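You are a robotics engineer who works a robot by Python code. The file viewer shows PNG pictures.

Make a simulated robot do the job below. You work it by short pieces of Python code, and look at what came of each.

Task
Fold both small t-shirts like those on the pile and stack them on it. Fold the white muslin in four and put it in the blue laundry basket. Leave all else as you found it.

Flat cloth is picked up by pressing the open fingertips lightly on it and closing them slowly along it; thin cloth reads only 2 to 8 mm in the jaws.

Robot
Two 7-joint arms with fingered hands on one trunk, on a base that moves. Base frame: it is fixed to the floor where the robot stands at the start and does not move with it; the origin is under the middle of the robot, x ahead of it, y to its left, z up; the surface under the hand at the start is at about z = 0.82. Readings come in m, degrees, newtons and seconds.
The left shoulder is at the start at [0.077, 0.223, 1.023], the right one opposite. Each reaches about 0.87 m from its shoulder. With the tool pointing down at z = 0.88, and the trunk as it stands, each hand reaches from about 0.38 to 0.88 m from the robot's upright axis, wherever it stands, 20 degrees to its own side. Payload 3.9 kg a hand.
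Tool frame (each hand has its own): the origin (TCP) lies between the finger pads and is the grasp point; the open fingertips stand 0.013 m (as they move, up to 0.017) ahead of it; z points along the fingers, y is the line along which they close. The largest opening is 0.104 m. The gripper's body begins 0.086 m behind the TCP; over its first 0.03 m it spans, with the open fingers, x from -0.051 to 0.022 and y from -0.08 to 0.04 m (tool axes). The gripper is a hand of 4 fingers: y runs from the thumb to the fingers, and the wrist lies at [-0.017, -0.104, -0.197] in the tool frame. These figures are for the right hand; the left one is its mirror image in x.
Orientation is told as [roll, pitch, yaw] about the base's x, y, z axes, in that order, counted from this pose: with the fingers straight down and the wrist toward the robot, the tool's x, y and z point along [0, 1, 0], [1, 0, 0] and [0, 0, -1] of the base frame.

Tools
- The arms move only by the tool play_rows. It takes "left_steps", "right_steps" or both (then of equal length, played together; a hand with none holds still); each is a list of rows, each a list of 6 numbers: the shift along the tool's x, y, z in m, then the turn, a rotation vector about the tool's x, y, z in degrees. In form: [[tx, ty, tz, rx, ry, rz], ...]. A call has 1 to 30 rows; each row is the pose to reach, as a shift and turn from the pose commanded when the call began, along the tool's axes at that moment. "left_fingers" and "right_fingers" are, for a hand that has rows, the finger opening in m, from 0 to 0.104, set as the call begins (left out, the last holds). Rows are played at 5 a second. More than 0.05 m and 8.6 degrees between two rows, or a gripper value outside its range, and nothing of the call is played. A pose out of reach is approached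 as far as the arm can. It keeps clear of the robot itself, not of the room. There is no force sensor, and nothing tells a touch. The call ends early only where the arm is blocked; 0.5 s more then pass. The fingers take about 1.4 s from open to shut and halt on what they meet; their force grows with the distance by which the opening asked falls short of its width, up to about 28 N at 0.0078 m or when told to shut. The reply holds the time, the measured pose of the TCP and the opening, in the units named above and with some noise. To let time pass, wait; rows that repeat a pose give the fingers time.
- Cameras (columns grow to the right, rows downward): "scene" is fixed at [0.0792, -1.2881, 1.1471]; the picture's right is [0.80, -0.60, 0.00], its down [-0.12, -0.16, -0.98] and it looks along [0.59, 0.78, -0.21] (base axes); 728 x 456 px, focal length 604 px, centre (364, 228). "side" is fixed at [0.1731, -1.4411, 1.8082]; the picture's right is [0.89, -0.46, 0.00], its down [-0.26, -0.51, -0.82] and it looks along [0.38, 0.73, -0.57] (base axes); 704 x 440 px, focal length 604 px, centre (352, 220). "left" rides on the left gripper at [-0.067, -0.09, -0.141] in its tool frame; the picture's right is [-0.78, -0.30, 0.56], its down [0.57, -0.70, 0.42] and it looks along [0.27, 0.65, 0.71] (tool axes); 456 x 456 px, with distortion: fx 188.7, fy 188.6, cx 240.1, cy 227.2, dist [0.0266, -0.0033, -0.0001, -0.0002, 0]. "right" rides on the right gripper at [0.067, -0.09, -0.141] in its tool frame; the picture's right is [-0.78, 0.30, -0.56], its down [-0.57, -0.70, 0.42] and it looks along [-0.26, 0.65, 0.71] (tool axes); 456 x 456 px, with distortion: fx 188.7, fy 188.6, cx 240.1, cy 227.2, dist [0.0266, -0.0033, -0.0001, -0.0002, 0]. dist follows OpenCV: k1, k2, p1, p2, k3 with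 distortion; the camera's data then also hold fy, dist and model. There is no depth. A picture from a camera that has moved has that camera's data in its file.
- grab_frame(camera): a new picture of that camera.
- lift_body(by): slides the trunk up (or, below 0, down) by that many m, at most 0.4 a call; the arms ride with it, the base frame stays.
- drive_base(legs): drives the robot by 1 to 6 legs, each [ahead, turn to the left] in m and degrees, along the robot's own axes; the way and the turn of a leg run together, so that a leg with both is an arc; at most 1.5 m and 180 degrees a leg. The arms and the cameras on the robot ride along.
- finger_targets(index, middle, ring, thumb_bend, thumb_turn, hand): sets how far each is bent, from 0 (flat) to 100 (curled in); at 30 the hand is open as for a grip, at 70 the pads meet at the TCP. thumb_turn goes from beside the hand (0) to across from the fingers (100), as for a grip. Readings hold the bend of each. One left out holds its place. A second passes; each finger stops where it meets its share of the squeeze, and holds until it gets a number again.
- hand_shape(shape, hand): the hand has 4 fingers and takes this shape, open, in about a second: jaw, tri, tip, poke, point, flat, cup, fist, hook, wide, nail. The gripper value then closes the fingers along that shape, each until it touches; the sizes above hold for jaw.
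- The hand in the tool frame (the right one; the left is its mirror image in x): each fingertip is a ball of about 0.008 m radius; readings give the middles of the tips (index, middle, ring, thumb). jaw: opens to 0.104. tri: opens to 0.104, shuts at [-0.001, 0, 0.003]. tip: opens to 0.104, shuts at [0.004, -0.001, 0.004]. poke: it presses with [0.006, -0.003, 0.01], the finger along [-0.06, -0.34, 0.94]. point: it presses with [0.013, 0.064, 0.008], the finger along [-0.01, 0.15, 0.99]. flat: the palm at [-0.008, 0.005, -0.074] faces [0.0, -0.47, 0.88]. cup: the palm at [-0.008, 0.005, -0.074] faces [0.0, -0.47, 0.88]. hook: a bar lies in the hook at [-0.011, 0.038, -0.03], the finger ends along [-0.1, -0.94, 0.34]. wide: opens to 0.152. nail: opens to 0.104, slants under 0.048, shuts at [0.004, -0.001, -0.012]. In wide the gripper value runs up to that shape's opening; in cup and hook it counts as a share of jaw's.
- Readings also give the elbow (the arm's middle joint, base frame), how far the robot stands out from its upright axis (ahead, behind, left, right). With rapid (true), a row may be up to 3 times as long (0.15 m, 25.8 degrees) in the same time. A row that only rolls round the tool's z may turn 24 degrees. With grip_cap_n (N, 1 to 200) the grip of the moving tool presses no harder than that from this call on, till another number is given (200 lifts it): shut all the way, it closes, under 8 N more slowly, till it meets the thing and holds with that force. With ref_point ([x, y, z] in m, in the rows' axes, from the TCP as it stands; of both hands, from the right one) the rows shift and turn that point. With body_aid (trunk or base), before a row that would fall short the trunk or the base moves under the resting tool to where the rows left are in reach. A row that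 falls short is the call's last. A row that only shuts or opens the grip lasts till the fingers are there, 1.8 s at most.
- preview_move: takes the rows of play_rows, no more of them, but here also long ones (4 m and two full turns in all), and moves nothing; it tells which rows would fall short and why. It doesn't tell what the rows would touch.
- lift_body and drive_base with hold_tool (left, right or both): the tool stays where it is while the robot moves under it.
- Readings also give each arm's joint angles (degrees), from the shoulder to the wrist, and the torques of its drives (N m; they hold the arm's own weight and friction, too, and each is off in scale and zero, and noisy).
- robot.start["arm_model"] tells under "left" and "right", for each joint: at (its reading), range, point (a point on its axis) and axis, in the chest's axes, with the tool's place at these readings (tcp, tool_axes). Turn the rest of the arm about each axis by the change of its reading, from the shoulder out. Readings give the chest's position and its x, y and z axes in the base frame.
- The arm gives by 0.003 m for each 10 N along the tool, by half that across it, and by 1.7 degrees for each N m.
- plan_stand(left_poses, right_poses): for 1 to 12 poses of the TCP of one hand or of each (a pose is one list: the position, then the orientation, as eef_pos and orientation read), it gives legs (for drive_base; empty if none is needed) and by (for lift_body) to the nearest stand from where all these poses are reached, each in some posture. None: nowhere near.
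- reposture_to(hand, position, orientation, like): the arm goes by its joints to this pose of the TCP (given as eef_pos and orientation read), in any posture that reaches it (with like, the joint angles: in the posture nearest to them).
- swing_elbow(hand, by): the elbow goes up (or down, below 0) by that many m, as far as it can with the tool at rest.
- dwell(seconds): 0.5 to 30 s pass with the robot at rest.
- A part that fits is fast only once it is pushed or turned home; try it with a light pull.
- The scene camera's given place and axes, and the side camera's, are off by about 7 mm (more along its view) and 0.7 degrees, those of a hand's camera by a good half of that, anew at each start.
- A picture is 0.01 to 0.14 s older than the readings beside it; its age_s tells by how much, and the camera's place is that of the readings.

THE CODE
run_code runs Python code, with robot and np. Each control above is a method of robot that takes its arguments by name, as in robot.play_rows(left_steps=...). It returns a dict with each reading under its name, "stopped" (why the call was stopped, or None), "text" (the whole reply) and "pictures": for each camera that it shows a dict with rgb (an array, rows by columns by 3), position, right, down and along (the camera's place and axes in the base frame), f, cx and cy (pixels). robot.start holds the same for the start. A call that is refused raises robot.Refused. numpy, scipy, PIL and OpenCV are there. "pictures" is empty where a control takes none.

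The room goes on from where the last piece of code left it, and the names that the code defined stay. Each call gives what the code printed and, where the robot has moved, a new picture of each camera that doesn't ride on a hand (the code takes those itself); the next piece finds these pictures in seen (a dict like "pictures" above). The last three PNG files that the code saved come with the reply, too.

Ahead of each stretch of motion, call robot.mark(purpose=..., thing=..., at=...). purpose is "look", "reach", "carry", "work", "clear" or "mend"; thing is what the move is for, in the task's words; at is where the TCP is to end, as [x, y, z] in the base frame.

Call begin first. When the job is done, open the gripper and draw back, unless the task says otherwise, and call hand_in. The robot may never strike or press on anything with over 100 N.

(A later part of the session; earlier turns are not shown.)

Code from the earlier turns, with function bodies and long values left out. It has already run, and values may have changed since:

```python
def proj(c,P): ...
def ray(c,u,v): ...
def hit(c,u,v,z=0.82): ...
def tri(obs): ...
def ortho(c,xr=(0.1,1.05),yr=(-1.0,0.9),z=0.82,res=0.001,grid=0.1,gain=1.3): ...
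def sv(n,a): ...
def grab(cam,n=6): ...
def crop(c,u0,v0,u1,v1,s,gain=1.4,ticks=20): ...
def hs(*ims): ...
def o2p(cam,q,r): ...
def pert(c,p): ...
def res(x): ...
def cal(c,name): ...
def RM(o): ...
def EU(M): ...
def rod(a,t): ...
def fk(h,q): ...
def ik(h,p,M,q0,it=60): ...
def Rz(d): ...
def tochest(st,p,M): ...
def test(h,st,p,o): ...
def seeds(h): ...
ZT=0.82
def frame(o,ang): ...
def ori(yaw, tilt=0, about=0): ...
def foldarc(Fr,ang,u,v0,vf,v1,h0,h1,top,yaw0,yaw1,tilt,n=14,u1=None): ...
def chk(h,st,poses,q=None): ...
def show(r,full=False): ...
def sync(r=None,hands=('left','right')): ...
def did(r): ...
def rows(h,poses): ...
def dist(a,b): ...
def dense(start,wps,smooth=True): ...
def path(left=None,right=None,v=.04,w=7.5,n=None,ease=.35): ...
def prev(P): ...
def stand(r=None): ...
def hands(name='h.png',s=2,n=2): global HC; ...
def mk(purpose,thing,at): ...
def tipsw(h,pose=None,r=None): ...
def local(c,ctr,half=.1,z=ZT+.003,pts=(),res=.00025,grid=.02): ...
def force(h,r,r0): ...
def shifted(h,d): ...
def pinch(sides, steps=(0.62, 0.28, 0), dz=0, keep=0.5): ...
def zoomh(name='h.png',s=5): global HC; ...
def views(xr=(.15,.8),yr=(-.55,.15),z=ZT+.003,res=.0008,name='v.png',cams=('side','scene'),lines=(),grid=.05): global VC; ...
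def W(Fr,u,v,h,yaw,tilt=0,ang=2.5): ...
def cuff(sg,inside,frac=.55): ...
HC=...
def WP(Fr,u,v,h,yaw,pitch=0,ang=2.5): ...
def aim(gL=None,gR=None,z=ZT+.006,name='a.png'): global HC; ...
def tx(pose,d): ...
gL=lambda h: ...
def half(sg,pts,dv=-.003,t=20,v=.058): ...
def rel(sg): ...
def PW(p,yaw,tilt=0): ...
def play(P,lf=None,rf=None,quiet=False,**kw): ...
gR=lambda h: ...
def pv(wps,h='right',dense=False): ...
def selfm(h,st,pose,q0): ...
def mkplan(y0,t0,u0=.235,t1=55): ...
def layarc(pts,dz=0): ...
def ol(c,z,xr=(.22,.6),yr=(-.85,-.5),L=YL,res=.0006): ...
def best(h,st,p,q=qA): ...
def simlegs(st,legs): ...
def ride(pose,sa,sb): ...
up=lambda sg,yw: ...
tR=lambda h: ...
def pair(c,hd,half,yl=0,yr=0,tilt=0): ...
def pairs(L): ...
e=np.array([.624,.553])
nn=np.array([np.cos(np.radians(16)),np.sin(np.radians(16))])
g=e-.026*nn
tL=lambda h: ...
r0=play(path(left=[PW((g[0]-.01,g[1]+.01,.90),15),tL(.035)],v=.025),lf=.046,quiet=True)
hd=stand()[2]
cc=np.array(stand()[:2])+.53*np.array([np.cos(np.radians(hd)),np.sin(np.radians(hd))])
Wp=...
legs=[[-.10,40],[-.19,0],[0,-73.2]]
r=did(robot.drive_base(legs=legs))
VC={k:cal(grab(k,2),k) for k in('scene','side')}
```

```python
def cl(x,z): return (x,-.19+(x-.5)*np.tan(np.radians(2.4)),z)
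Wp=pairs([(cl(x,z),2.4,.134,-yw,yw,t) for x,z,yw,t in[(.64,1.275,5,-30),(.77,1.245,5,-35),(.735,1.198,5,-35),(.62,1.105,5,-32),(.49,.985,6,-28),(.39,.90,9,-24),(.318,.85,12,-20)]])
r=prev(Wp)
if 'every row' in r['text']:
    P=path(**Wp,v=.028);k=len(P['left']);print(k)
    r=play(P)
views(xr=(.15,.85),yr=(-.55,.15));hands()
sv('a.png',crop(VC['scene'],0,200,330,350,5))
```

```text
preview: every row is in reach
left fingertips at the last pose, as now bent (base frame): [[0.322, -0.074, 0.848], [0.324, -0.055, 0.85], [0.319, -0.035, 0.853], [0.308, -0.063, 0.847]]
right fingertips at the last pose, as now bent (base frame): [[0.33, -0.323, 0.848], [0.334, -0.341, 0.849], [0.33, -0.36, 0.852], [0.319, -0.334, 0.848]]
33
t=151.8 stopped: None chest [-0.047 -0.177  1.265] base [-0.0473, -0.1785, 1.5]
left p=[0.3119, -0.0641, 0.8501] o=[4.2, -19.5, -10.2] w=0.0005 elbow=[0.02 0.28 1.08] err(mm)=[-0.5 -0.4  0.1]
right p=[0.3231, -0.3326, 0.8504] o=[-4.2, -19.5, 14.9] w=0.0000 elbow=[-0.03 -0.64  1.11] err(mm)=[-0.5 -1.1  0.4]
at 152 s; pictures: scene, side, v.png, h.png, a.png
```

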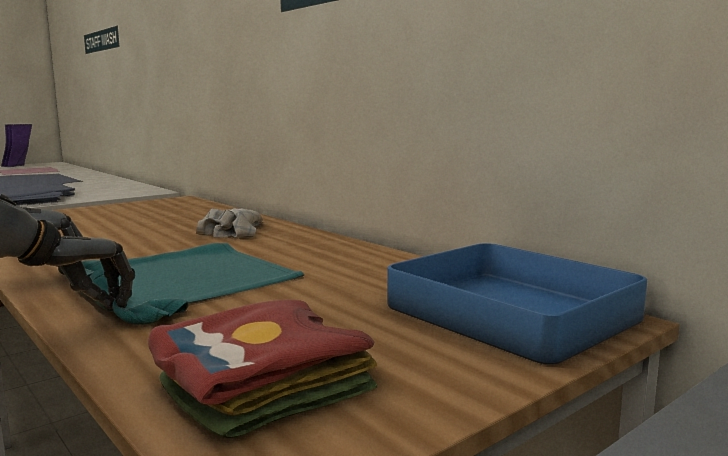

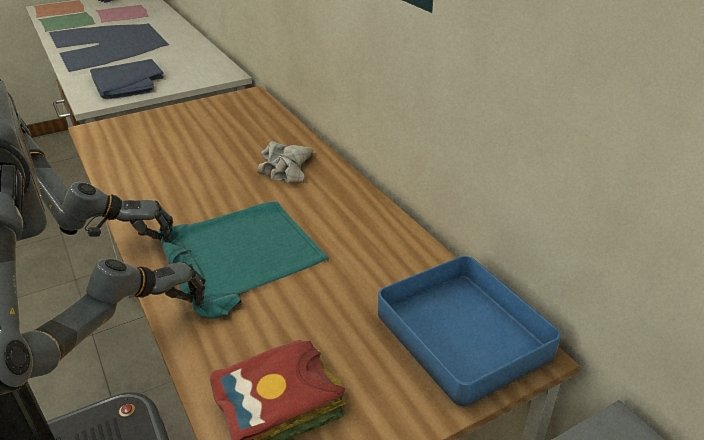

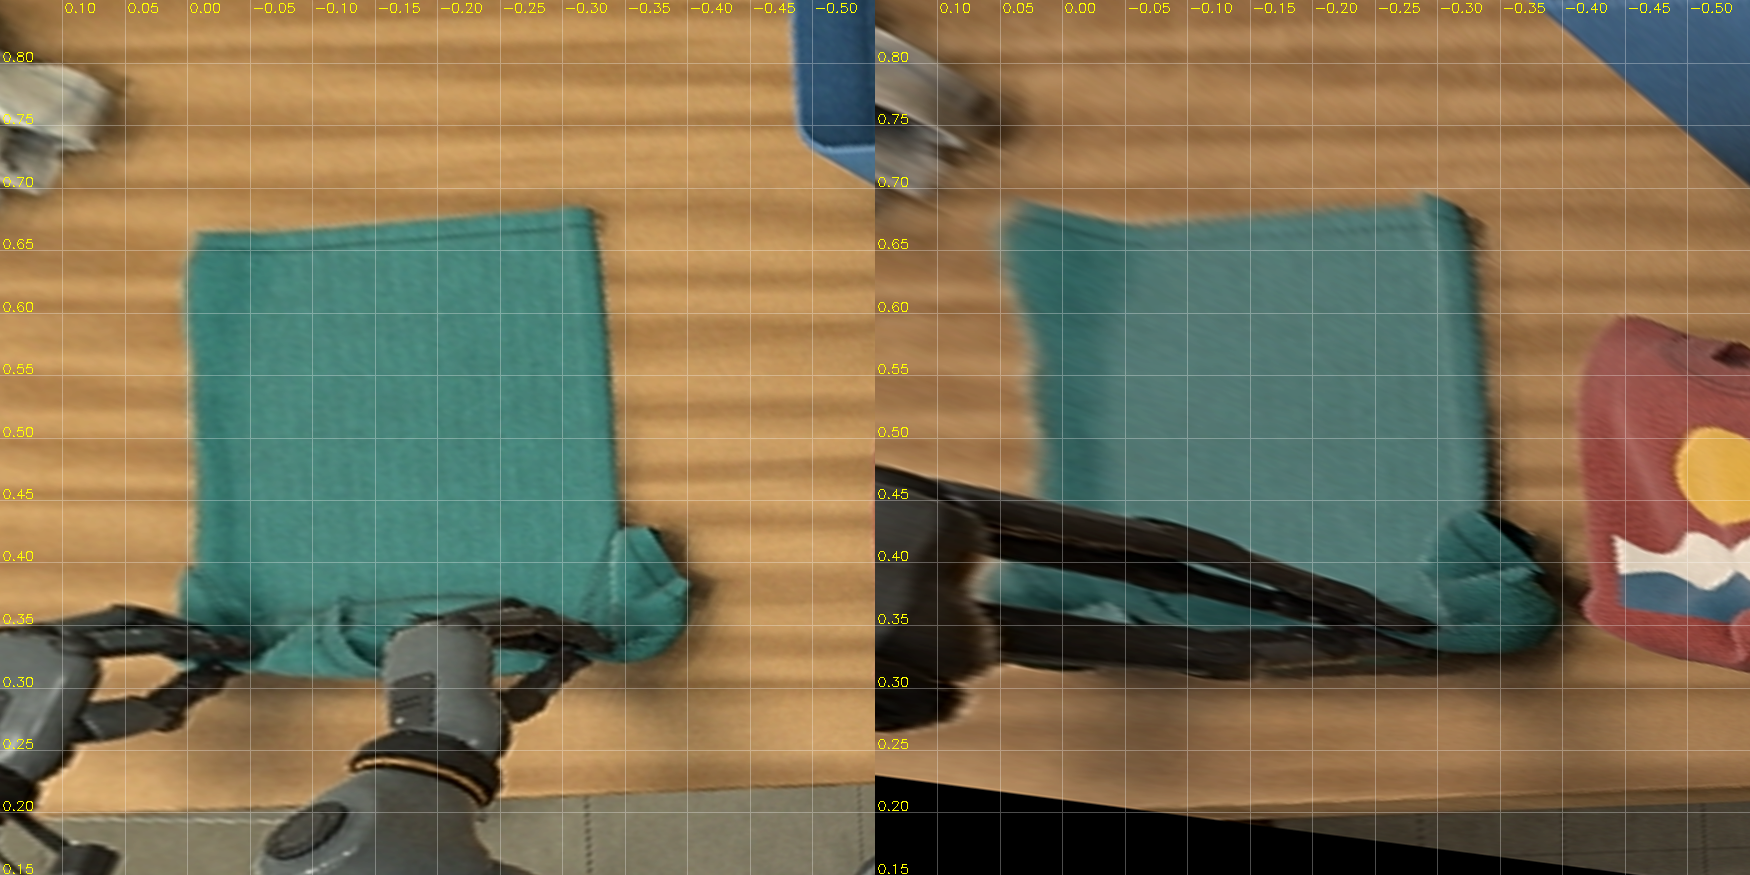

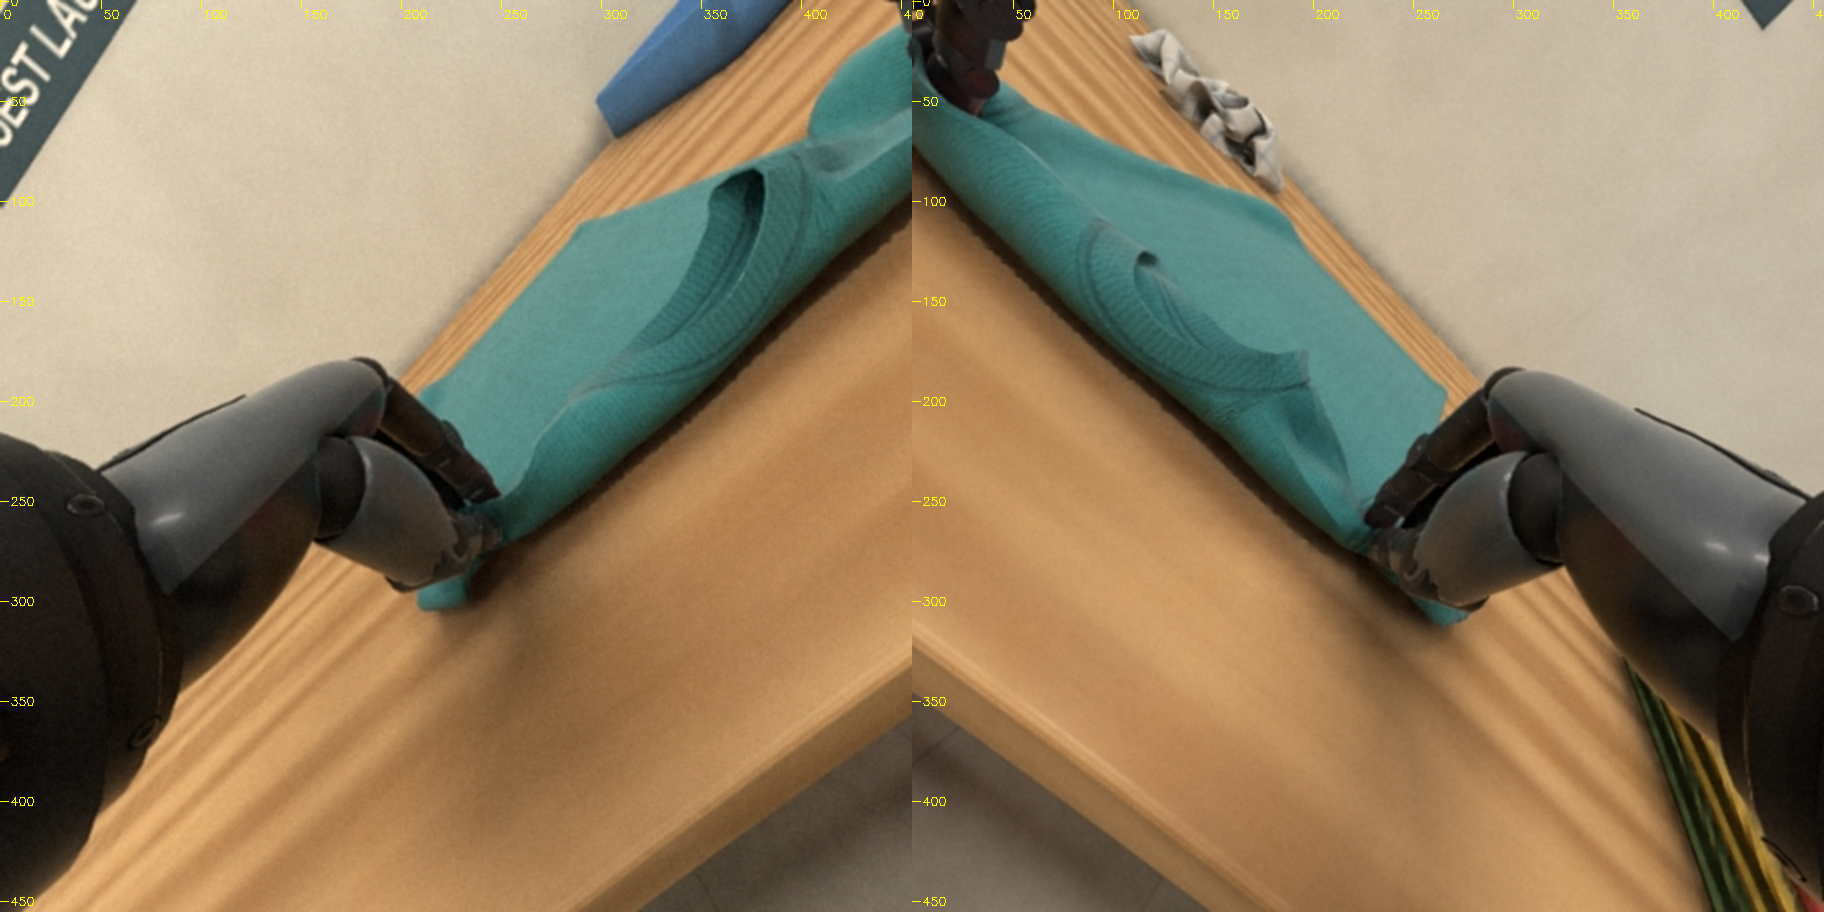

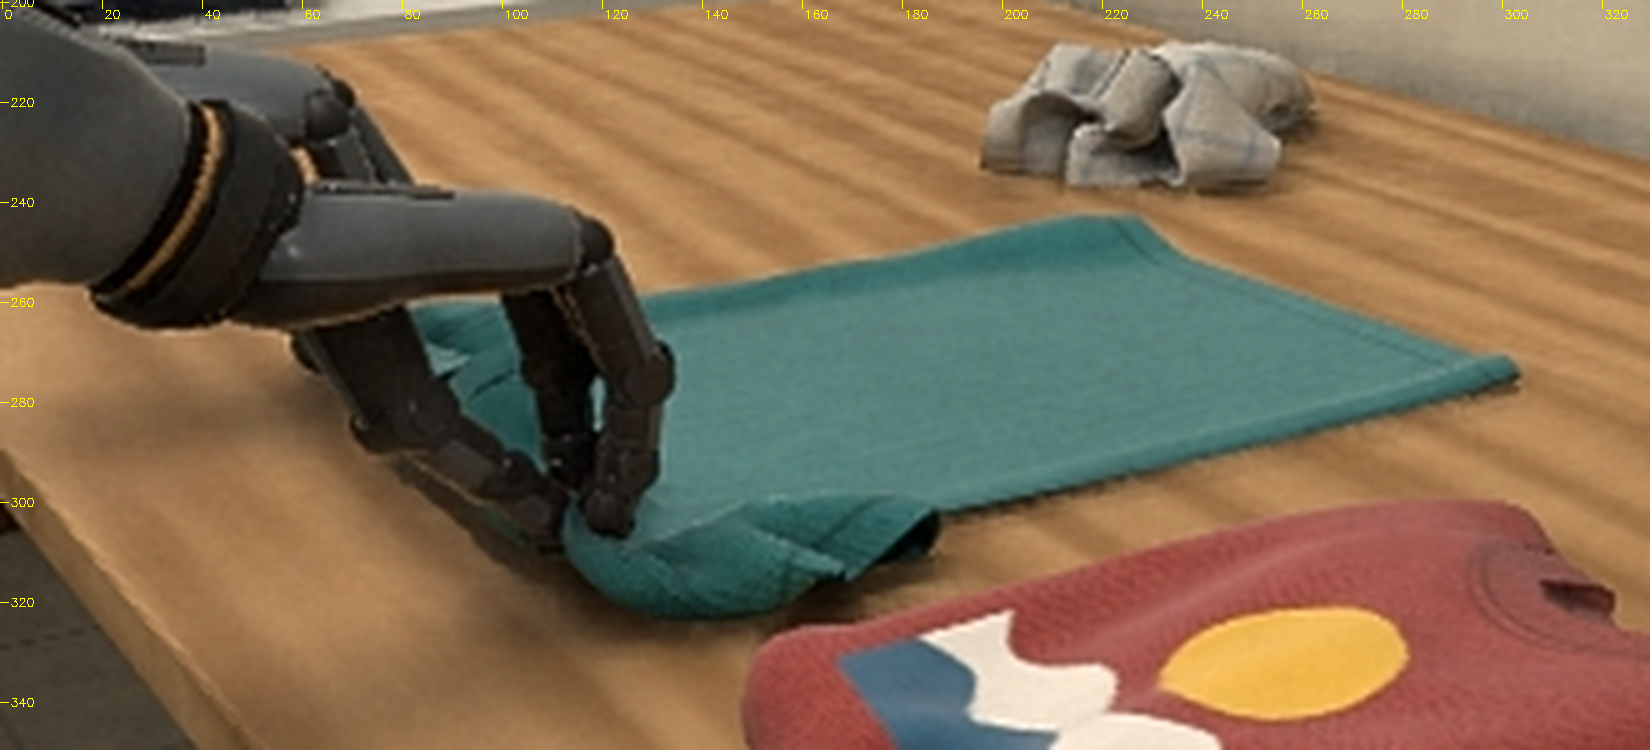

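```python
mk('mend','tucked sleeve of teal t-shirt',cl(.44,1.0))
Wp=pairs([(cl(x,z),2.4,hf,-yl,yr,t) for x,z,hf,yl,yr,t in[(.37,.92,.135,28,16,-18),(.44,1.0,.137,48,20,-15)]])
r=prev(Wp)
if 'every row' in r['text']: r=play(path(**Wp,v=.025))
VC={k:cal(grab(k,2),k) for k in('scene','side')}
sv('a.png',hs(crop(VC['scene'],40,110,320,330,4),crop(VC['side'],130,130,340,320,4)));hands()
```

```text
preview: every row is in reach
left fingertips at the last pose, as now bent (base frame): [[0.437, -0.069, 0.995], [0.449, -0.055, 1.0], [0.456, -0.037, 1.006], [0.431, -0.052, 0.998]]
right fingertips at the last pose, as now bent (base frame): [[0.45, -0.321, 0.997], [0.457, -0.337, 0.999], [0.456, -0.357, 1.003], [0.442, -0.333, 0.998]]
t=154.2 stopped: None chest [-0.047 -0.177  1.264] base [-0.0473, -0.1785, 1.5]
left p=[0.4333, -0.056, 1.0001] o=[11.1, -10.0, -46.6] w=0.0003 elbow=[0.14 0.32 1.24] err(mm)=[-1.  -0.4  0.1]
right p=[0.4452, -0.3298, 1.0003] o=[-5.4, -13.9, 23.2] w=0.0000 elbow=[ 0.1  -0.67  1.19] err(mm)=[-0.5 -0.4  0.3]
at 155 s; pictures: scene, side, a.png, h.png
```

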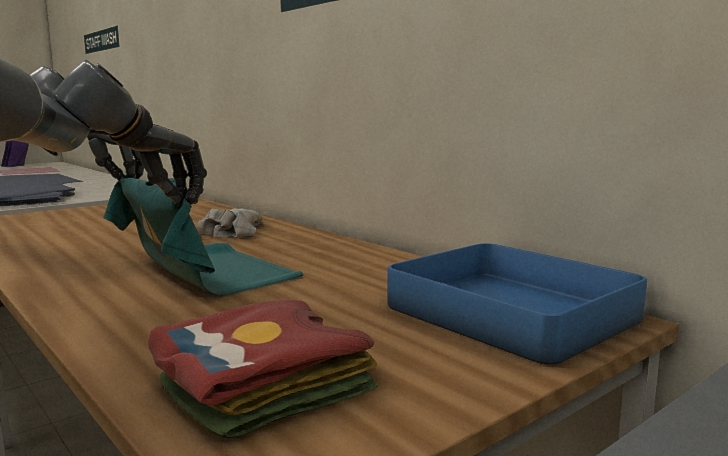

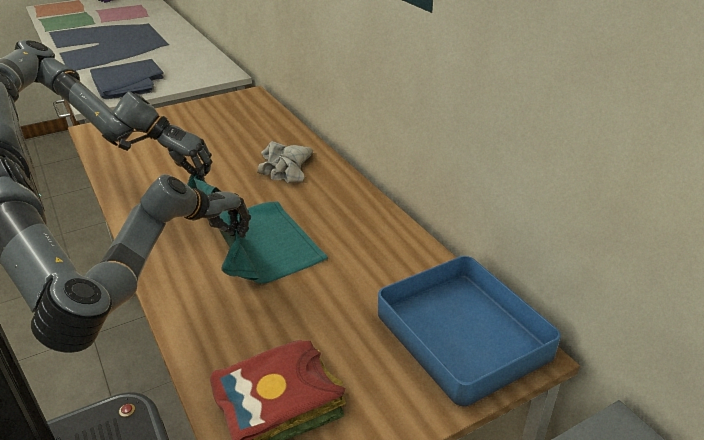

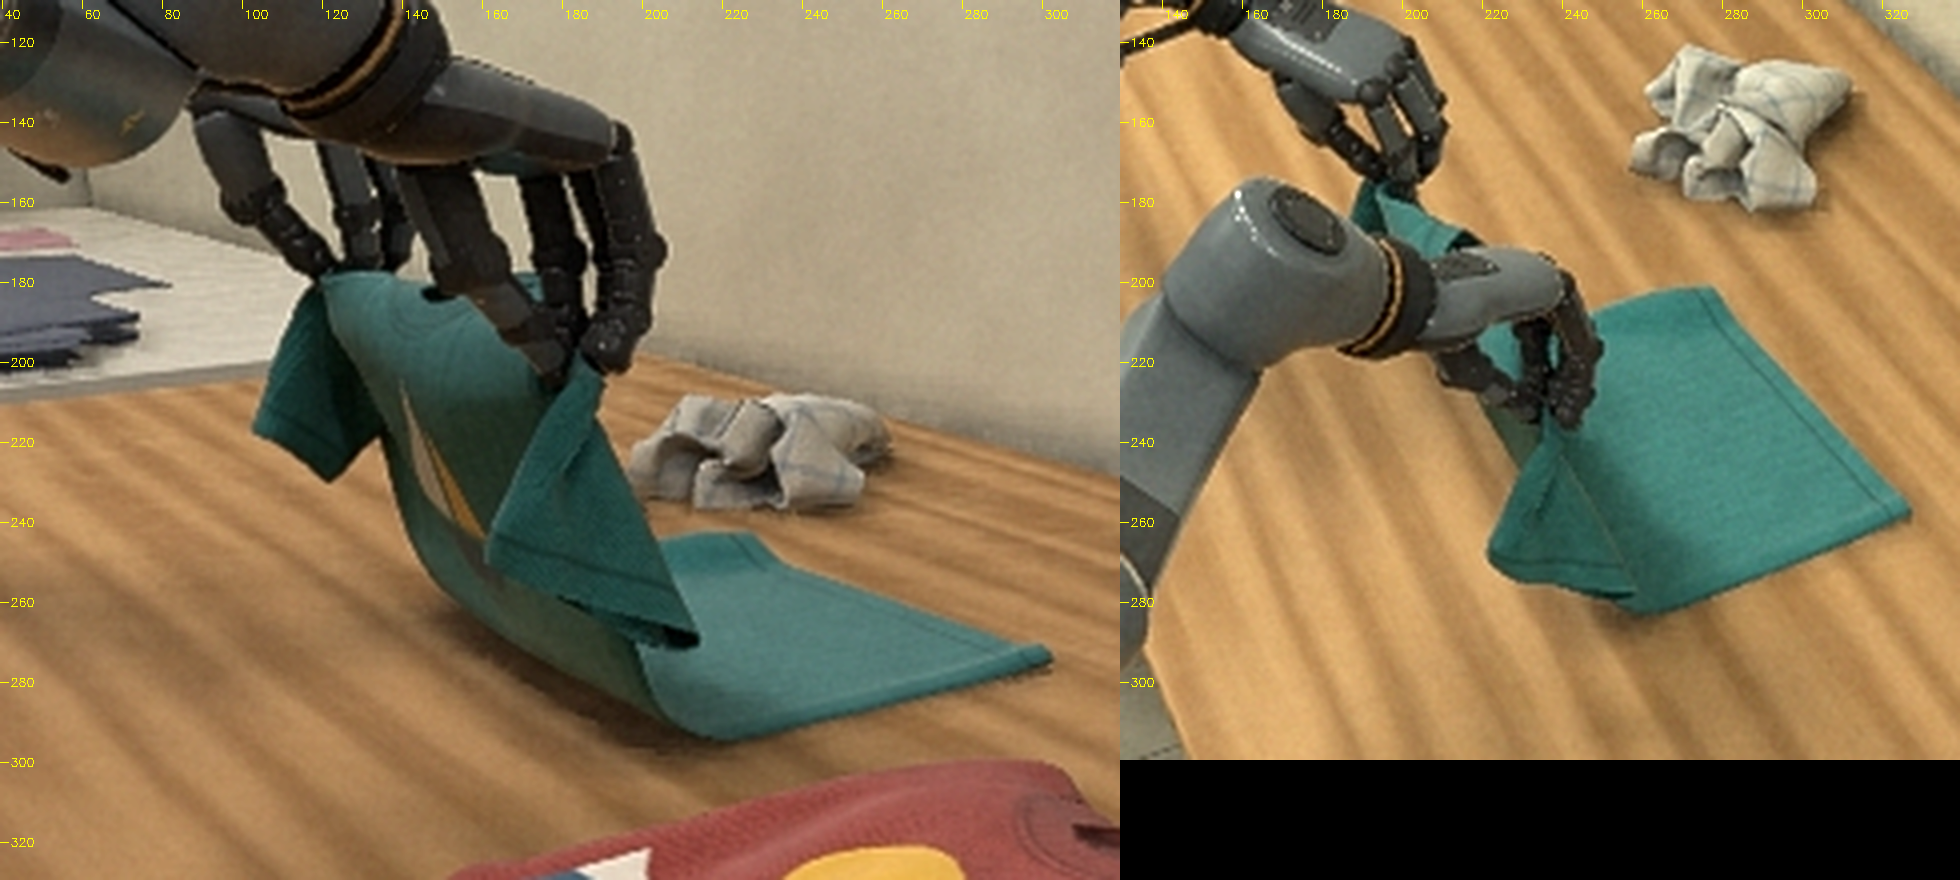

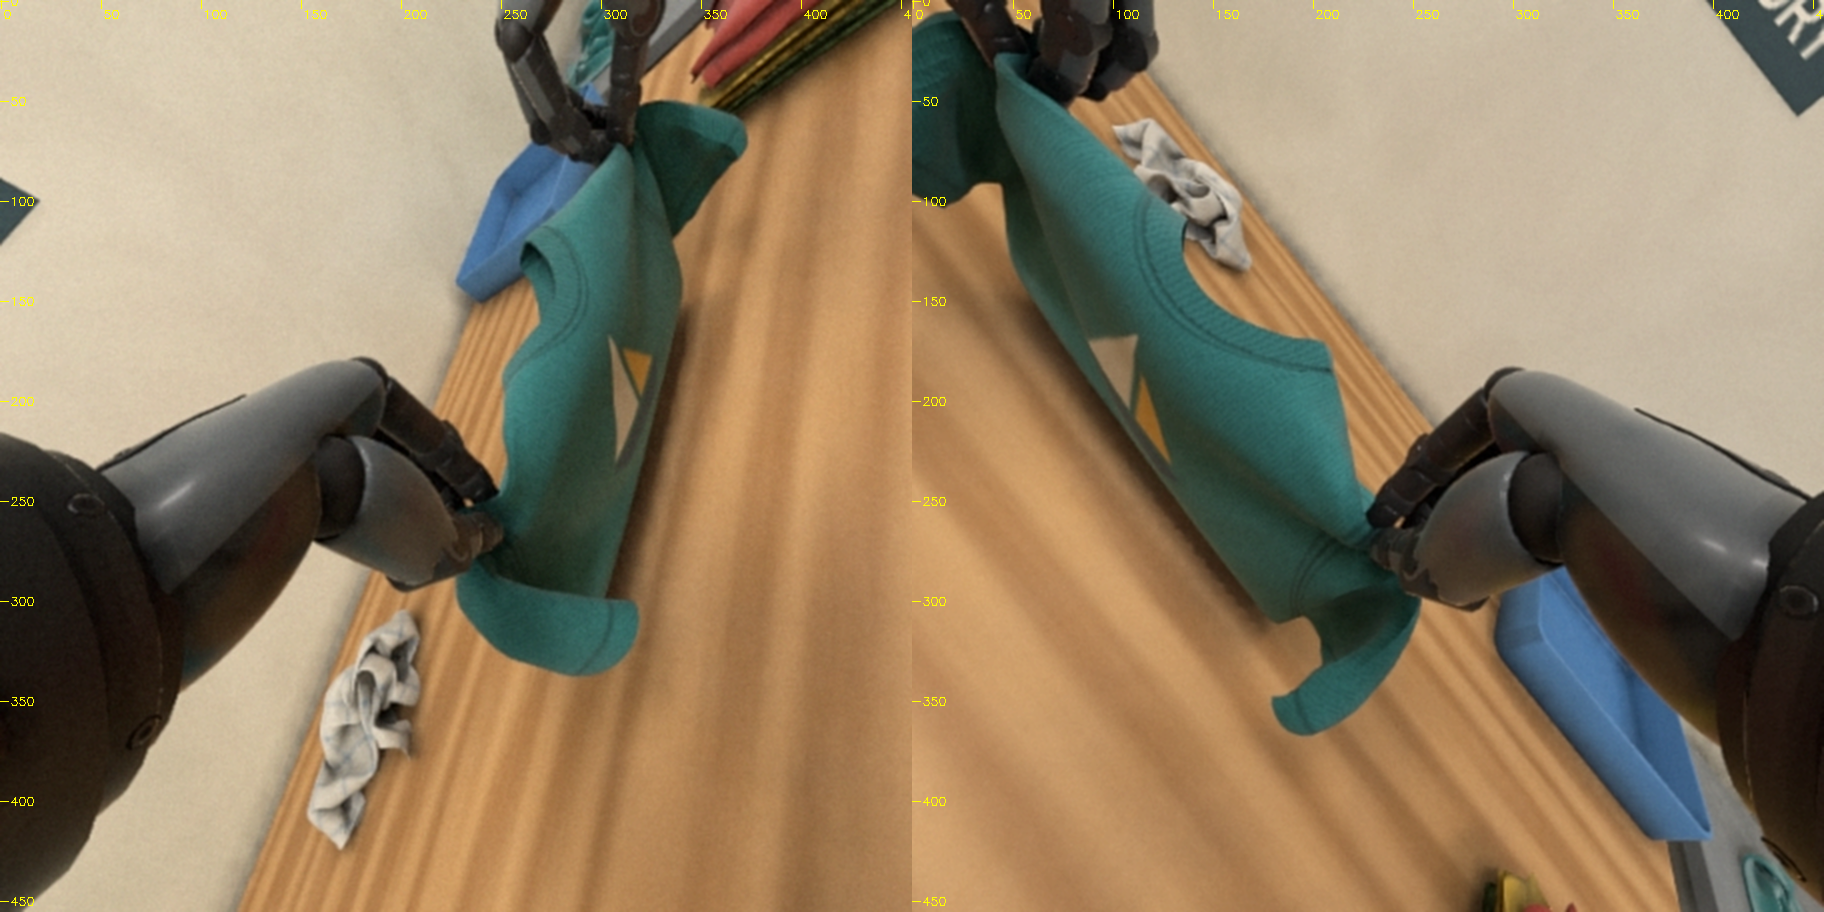

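```python
for n,obs in [('Ltop',[(VC['scene'],103,217),(HC['left'],316,322)]),('Lbot',[(VC['scene'],122,230),(HC['right'],18,103)]),('Rtop',[(VC['scene'],162,250),(VC['side'],222,269),(HC['right'],190,364)]),('Rbot',[(VC['scene'],213,271),(VC['side'],257,278)]),('Larmpit',[(VC['scene'],135,218),(HC['right'],44,92)])]:
    p,e=tri(obs);print(n,p.round(3),np.round(e,4))
sv('a.png',hs(crop(HC['left'],210,220,340,350,6,1.8),crop(HC['right'],0,0,130,160,6,2.0)))
```

```text
Ltop [ 0.395 -0.031  0.928] [0.0021 0.0021]
Lbot [ 0.431 -0.037  0.899] [0.0016 0.0016]
Rtop [ 0.395 -0.369  0.928] [0.0021 0.0025 0.0011]
Rbot [ 0.472 -0.379  0.881] [0.0001 0.0001]
Larmpit [ 0.456 -0.034  0.919] [0.002 0.002]
at 155 s; pictures: a.png
```

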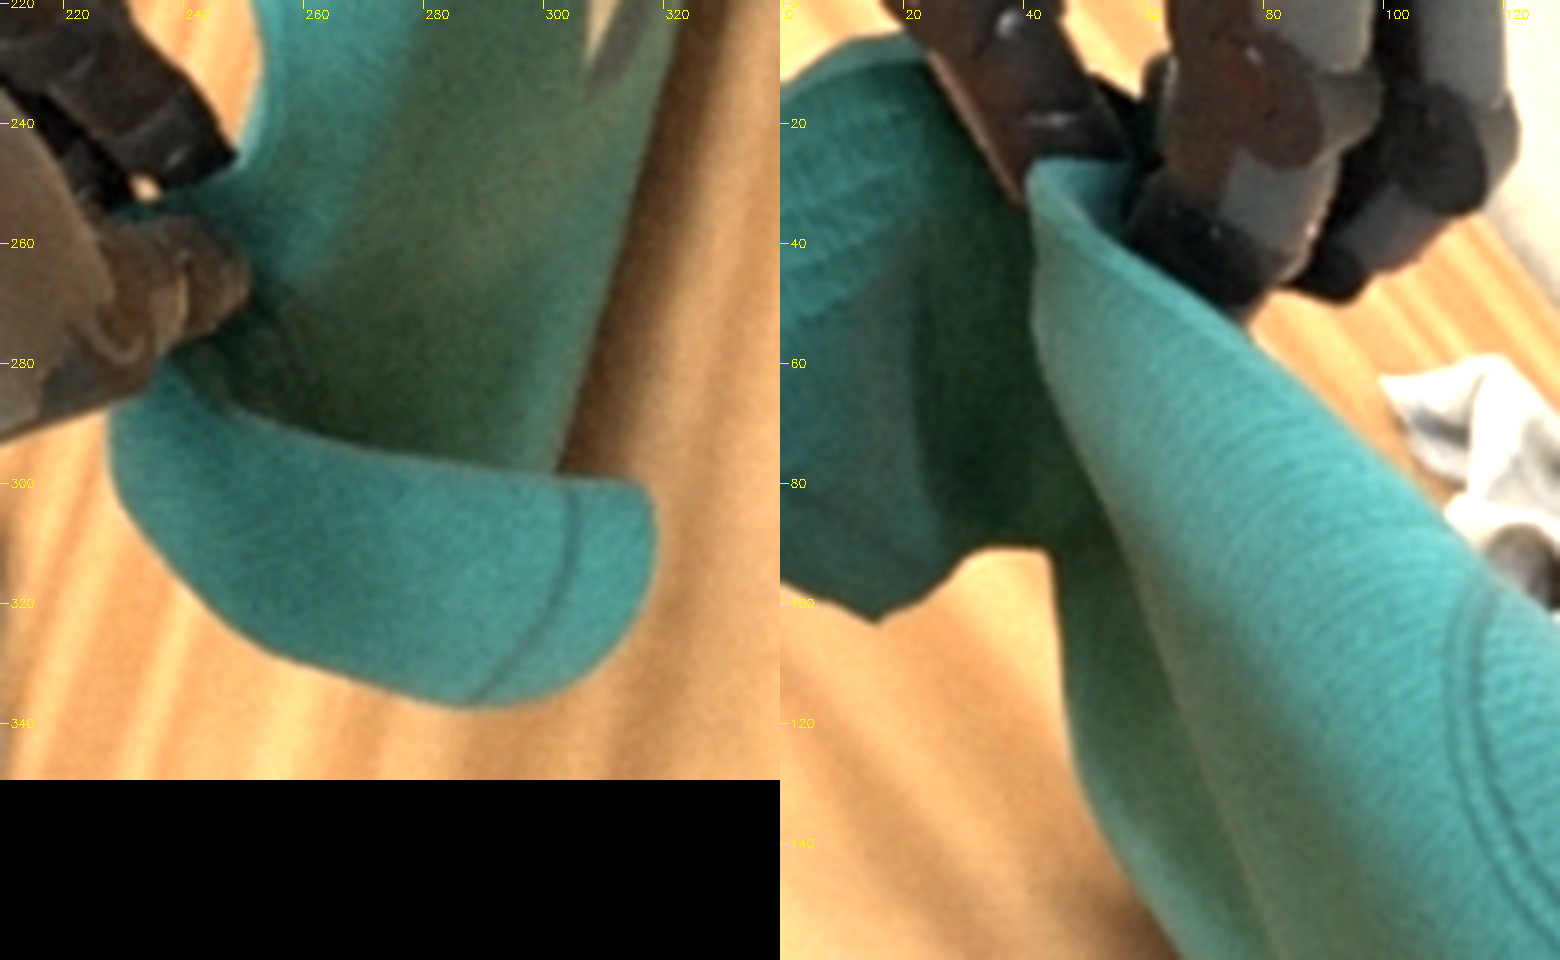

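```python
def LP(x,y,z,yaw,t): return (np.array([x,y,z]),ori(2.4+yaw,t,92.4))
Wp=dict(left=[LP(.39,-.032,.945,-44,-15),LP(.352,-.018,.897,-36,-15),LP(.335,-.055,.872,-28,-16),LP(.322,-.088,.85,-20,-18)],
        right=[LP(.40,-.303,.94,18,-15),LP(.36,-.287,.885,16,-15),LP(.342,-.298,.862,14,-16),LP(.33,-.312,.848,12,-18)])
r=prev(Wp)
if 'every row' in r['text']: r=play(path(**Wp,v=.018))
views(xr=(.15,.75),yr=(-.55,.15));hands()
sv('a.png',crop(VC['scene'],0,200,330,350,5))
```

```text
preview: every row is in reach
left fingertips at the last pose, as now bent (base frame): [[0.33, -0.099, 0.847], [0.334, -0.08, 0.85], [0.331, -0.061, 0.853], [0.318, -0.088, 0.847]]
right fingertips at the last pose, as now bent (base frame): [[0.336, -0.304, 0.846], [0.34, -0.321, 0.847], [0.337, -0.34, 0.85], [0.326, -0.315, 0.846]]
t=159.1 stopped: None chest [-0.047 -0.177  1.264] base [-0.0473, -0.1785, 1.5]
left p=[0.3215, -0.0879, 0.8502] o=[6.5, -16.8, -18.4] w=0.0000 elbow=[0.02 0.26 1.07] err(mm)=[-0.5  0.1  0.2]
right p=[0.3299, -0.313, 0.8478] o=[-3.8, -17.5, 15.3] w=0.0000 elbow=[-0.   -0.64  1.1 ] err(mm)=[-0.1 -1.  -0.2]
at 159 s; pictures: scene, side, v.png, h.png, a.png
```

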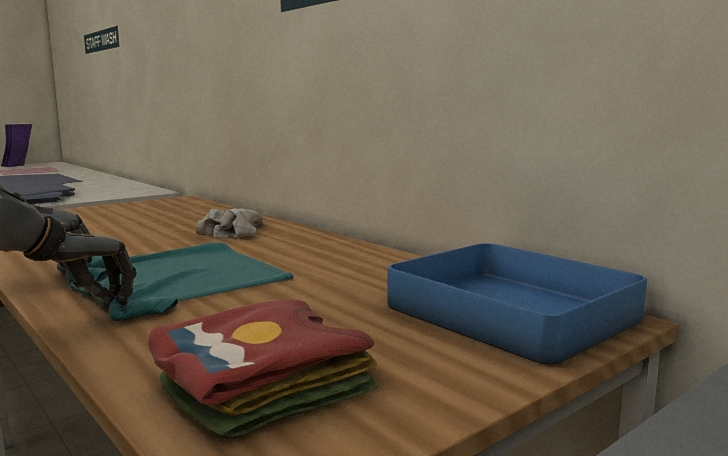

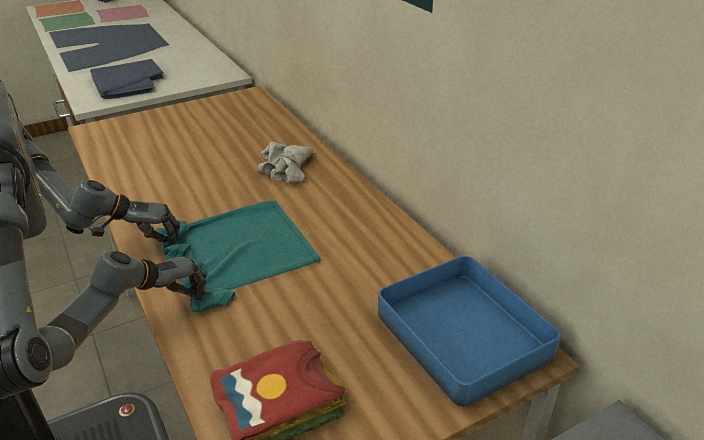

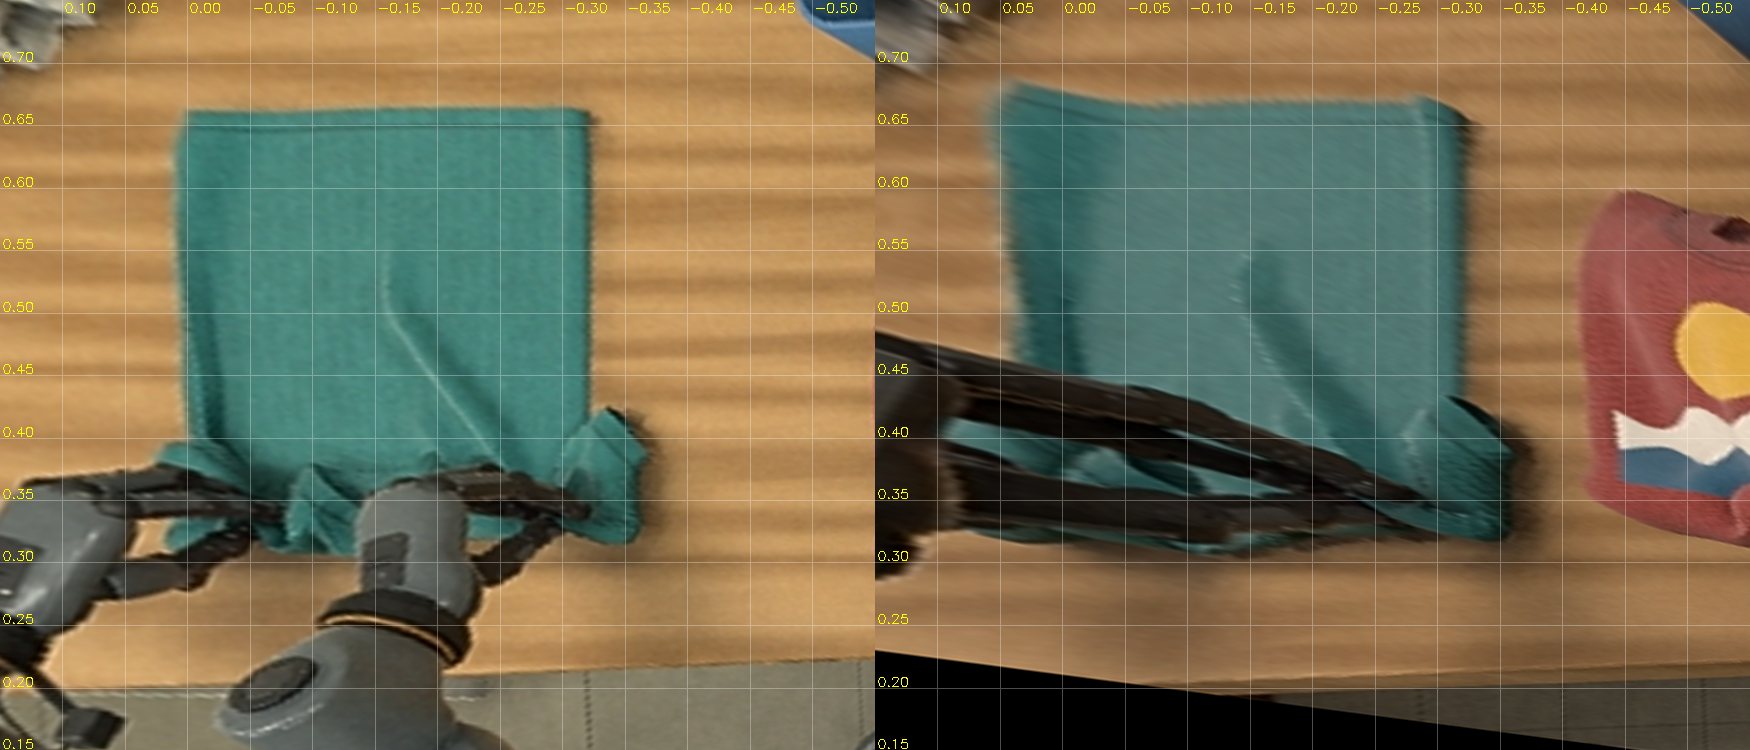

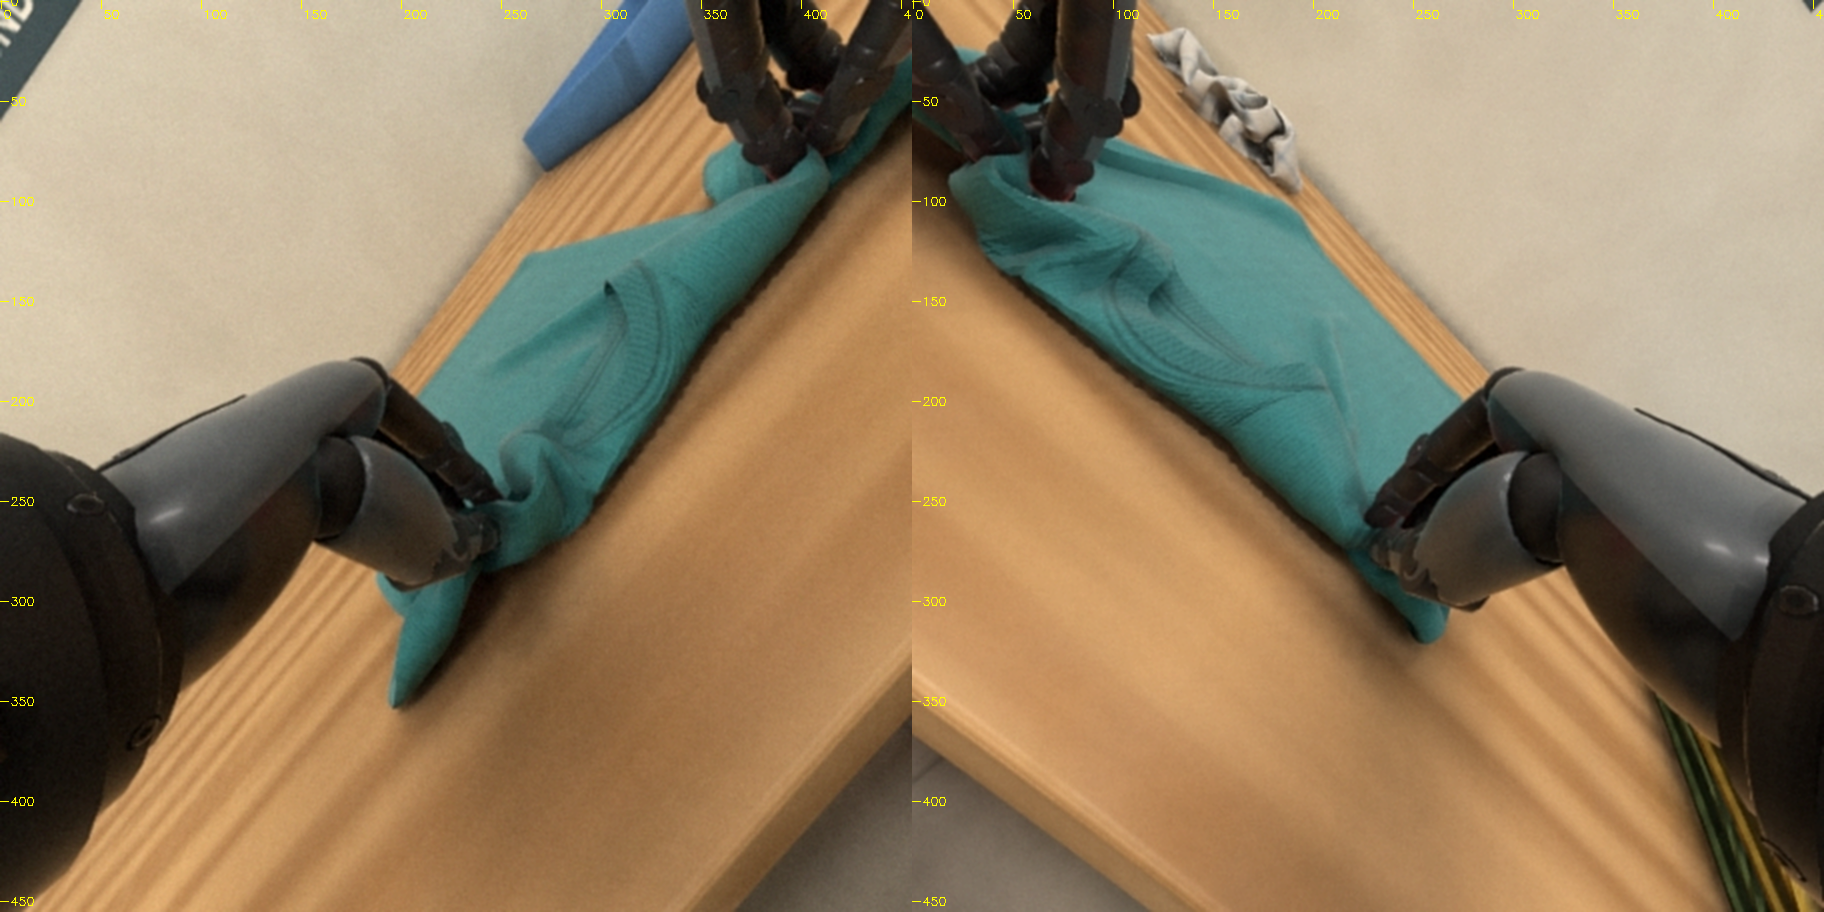

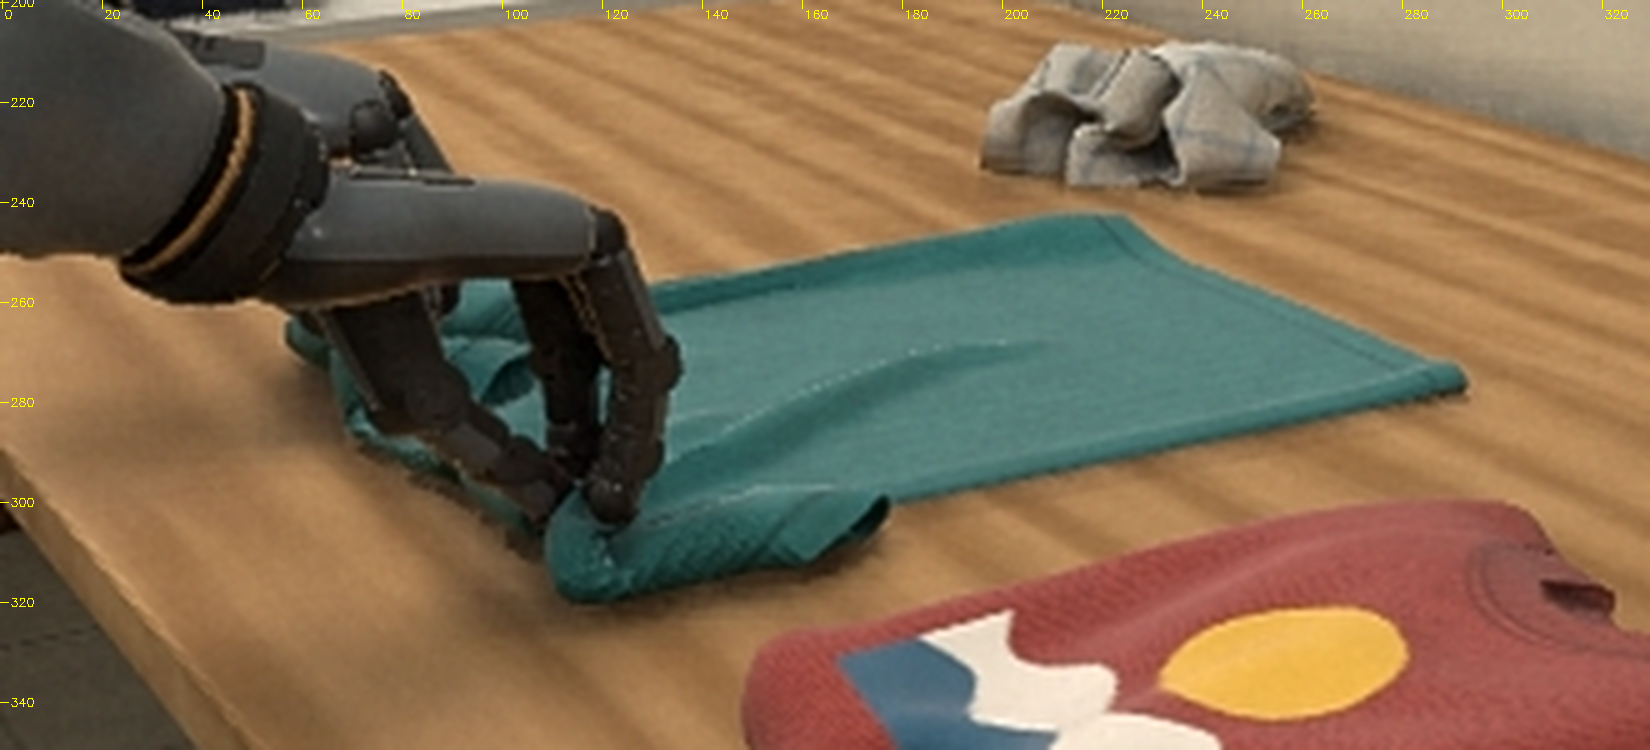

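```python
r=play(path(left=[LP(.312,-.032,.846,-10,-18)],right=[LP(.316,-.306,.846,8,-18)],v=.014),quiet=True)
mk('clear','shoulders of teal t-shirt',[.33,-.28,.93])
P=path(left=[LP(.292,-.032,.852,-10,-12),LP(.285,-.035,.88,-12,-6),LP(.32,-.05,.94,-22,0)],right=[LP(.296,-.306,.852,8,-12),LP(.289,-.303,.88,10,-6),LP(.324,-.29,.94,22,0)],v=.022)
r=prev(P)
if 'every row' in r['text']: r=play(P,lf=.034,rf=.034)
views(xr=(.15,.75),yr=(-.55,.15));hands()
sv('a.png',hs(*[ortho(HC[k],(.2,.72),(-.47,.13),ZT+.005,.0007,.05) for k in HC]))
```

```text
preview: left hand would fall short: row 4, 5, 6 (row 4: joint 4 at its end (1 is at the shoulder); short by 0.018 m and 3.0 degrees; another posture of the arm reaches the last pose; with body_aid the robot looks for a place from which the rows are in reach)
right hand would fall short: row 4, 5, 6 (row 4: joint 4 at its end (1 is at the shoulder); short by 0.017 m and 4.0 degrees; another posture of the arm reaches the last pose; with body_aid the robot looks for a place from which the rows are in reach)
left fingertips at the last pose, as now bent (base frame): [[0.327, -0.061, 0.935], [0.331, -0.043, 0.936], [0.331, -0.023, 0.94], [0.315, -0.049, 0.939]]
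right fingertips at the last pose, as now
at 161 s; pictures: scene, side, v.png, h.png, a.png
```

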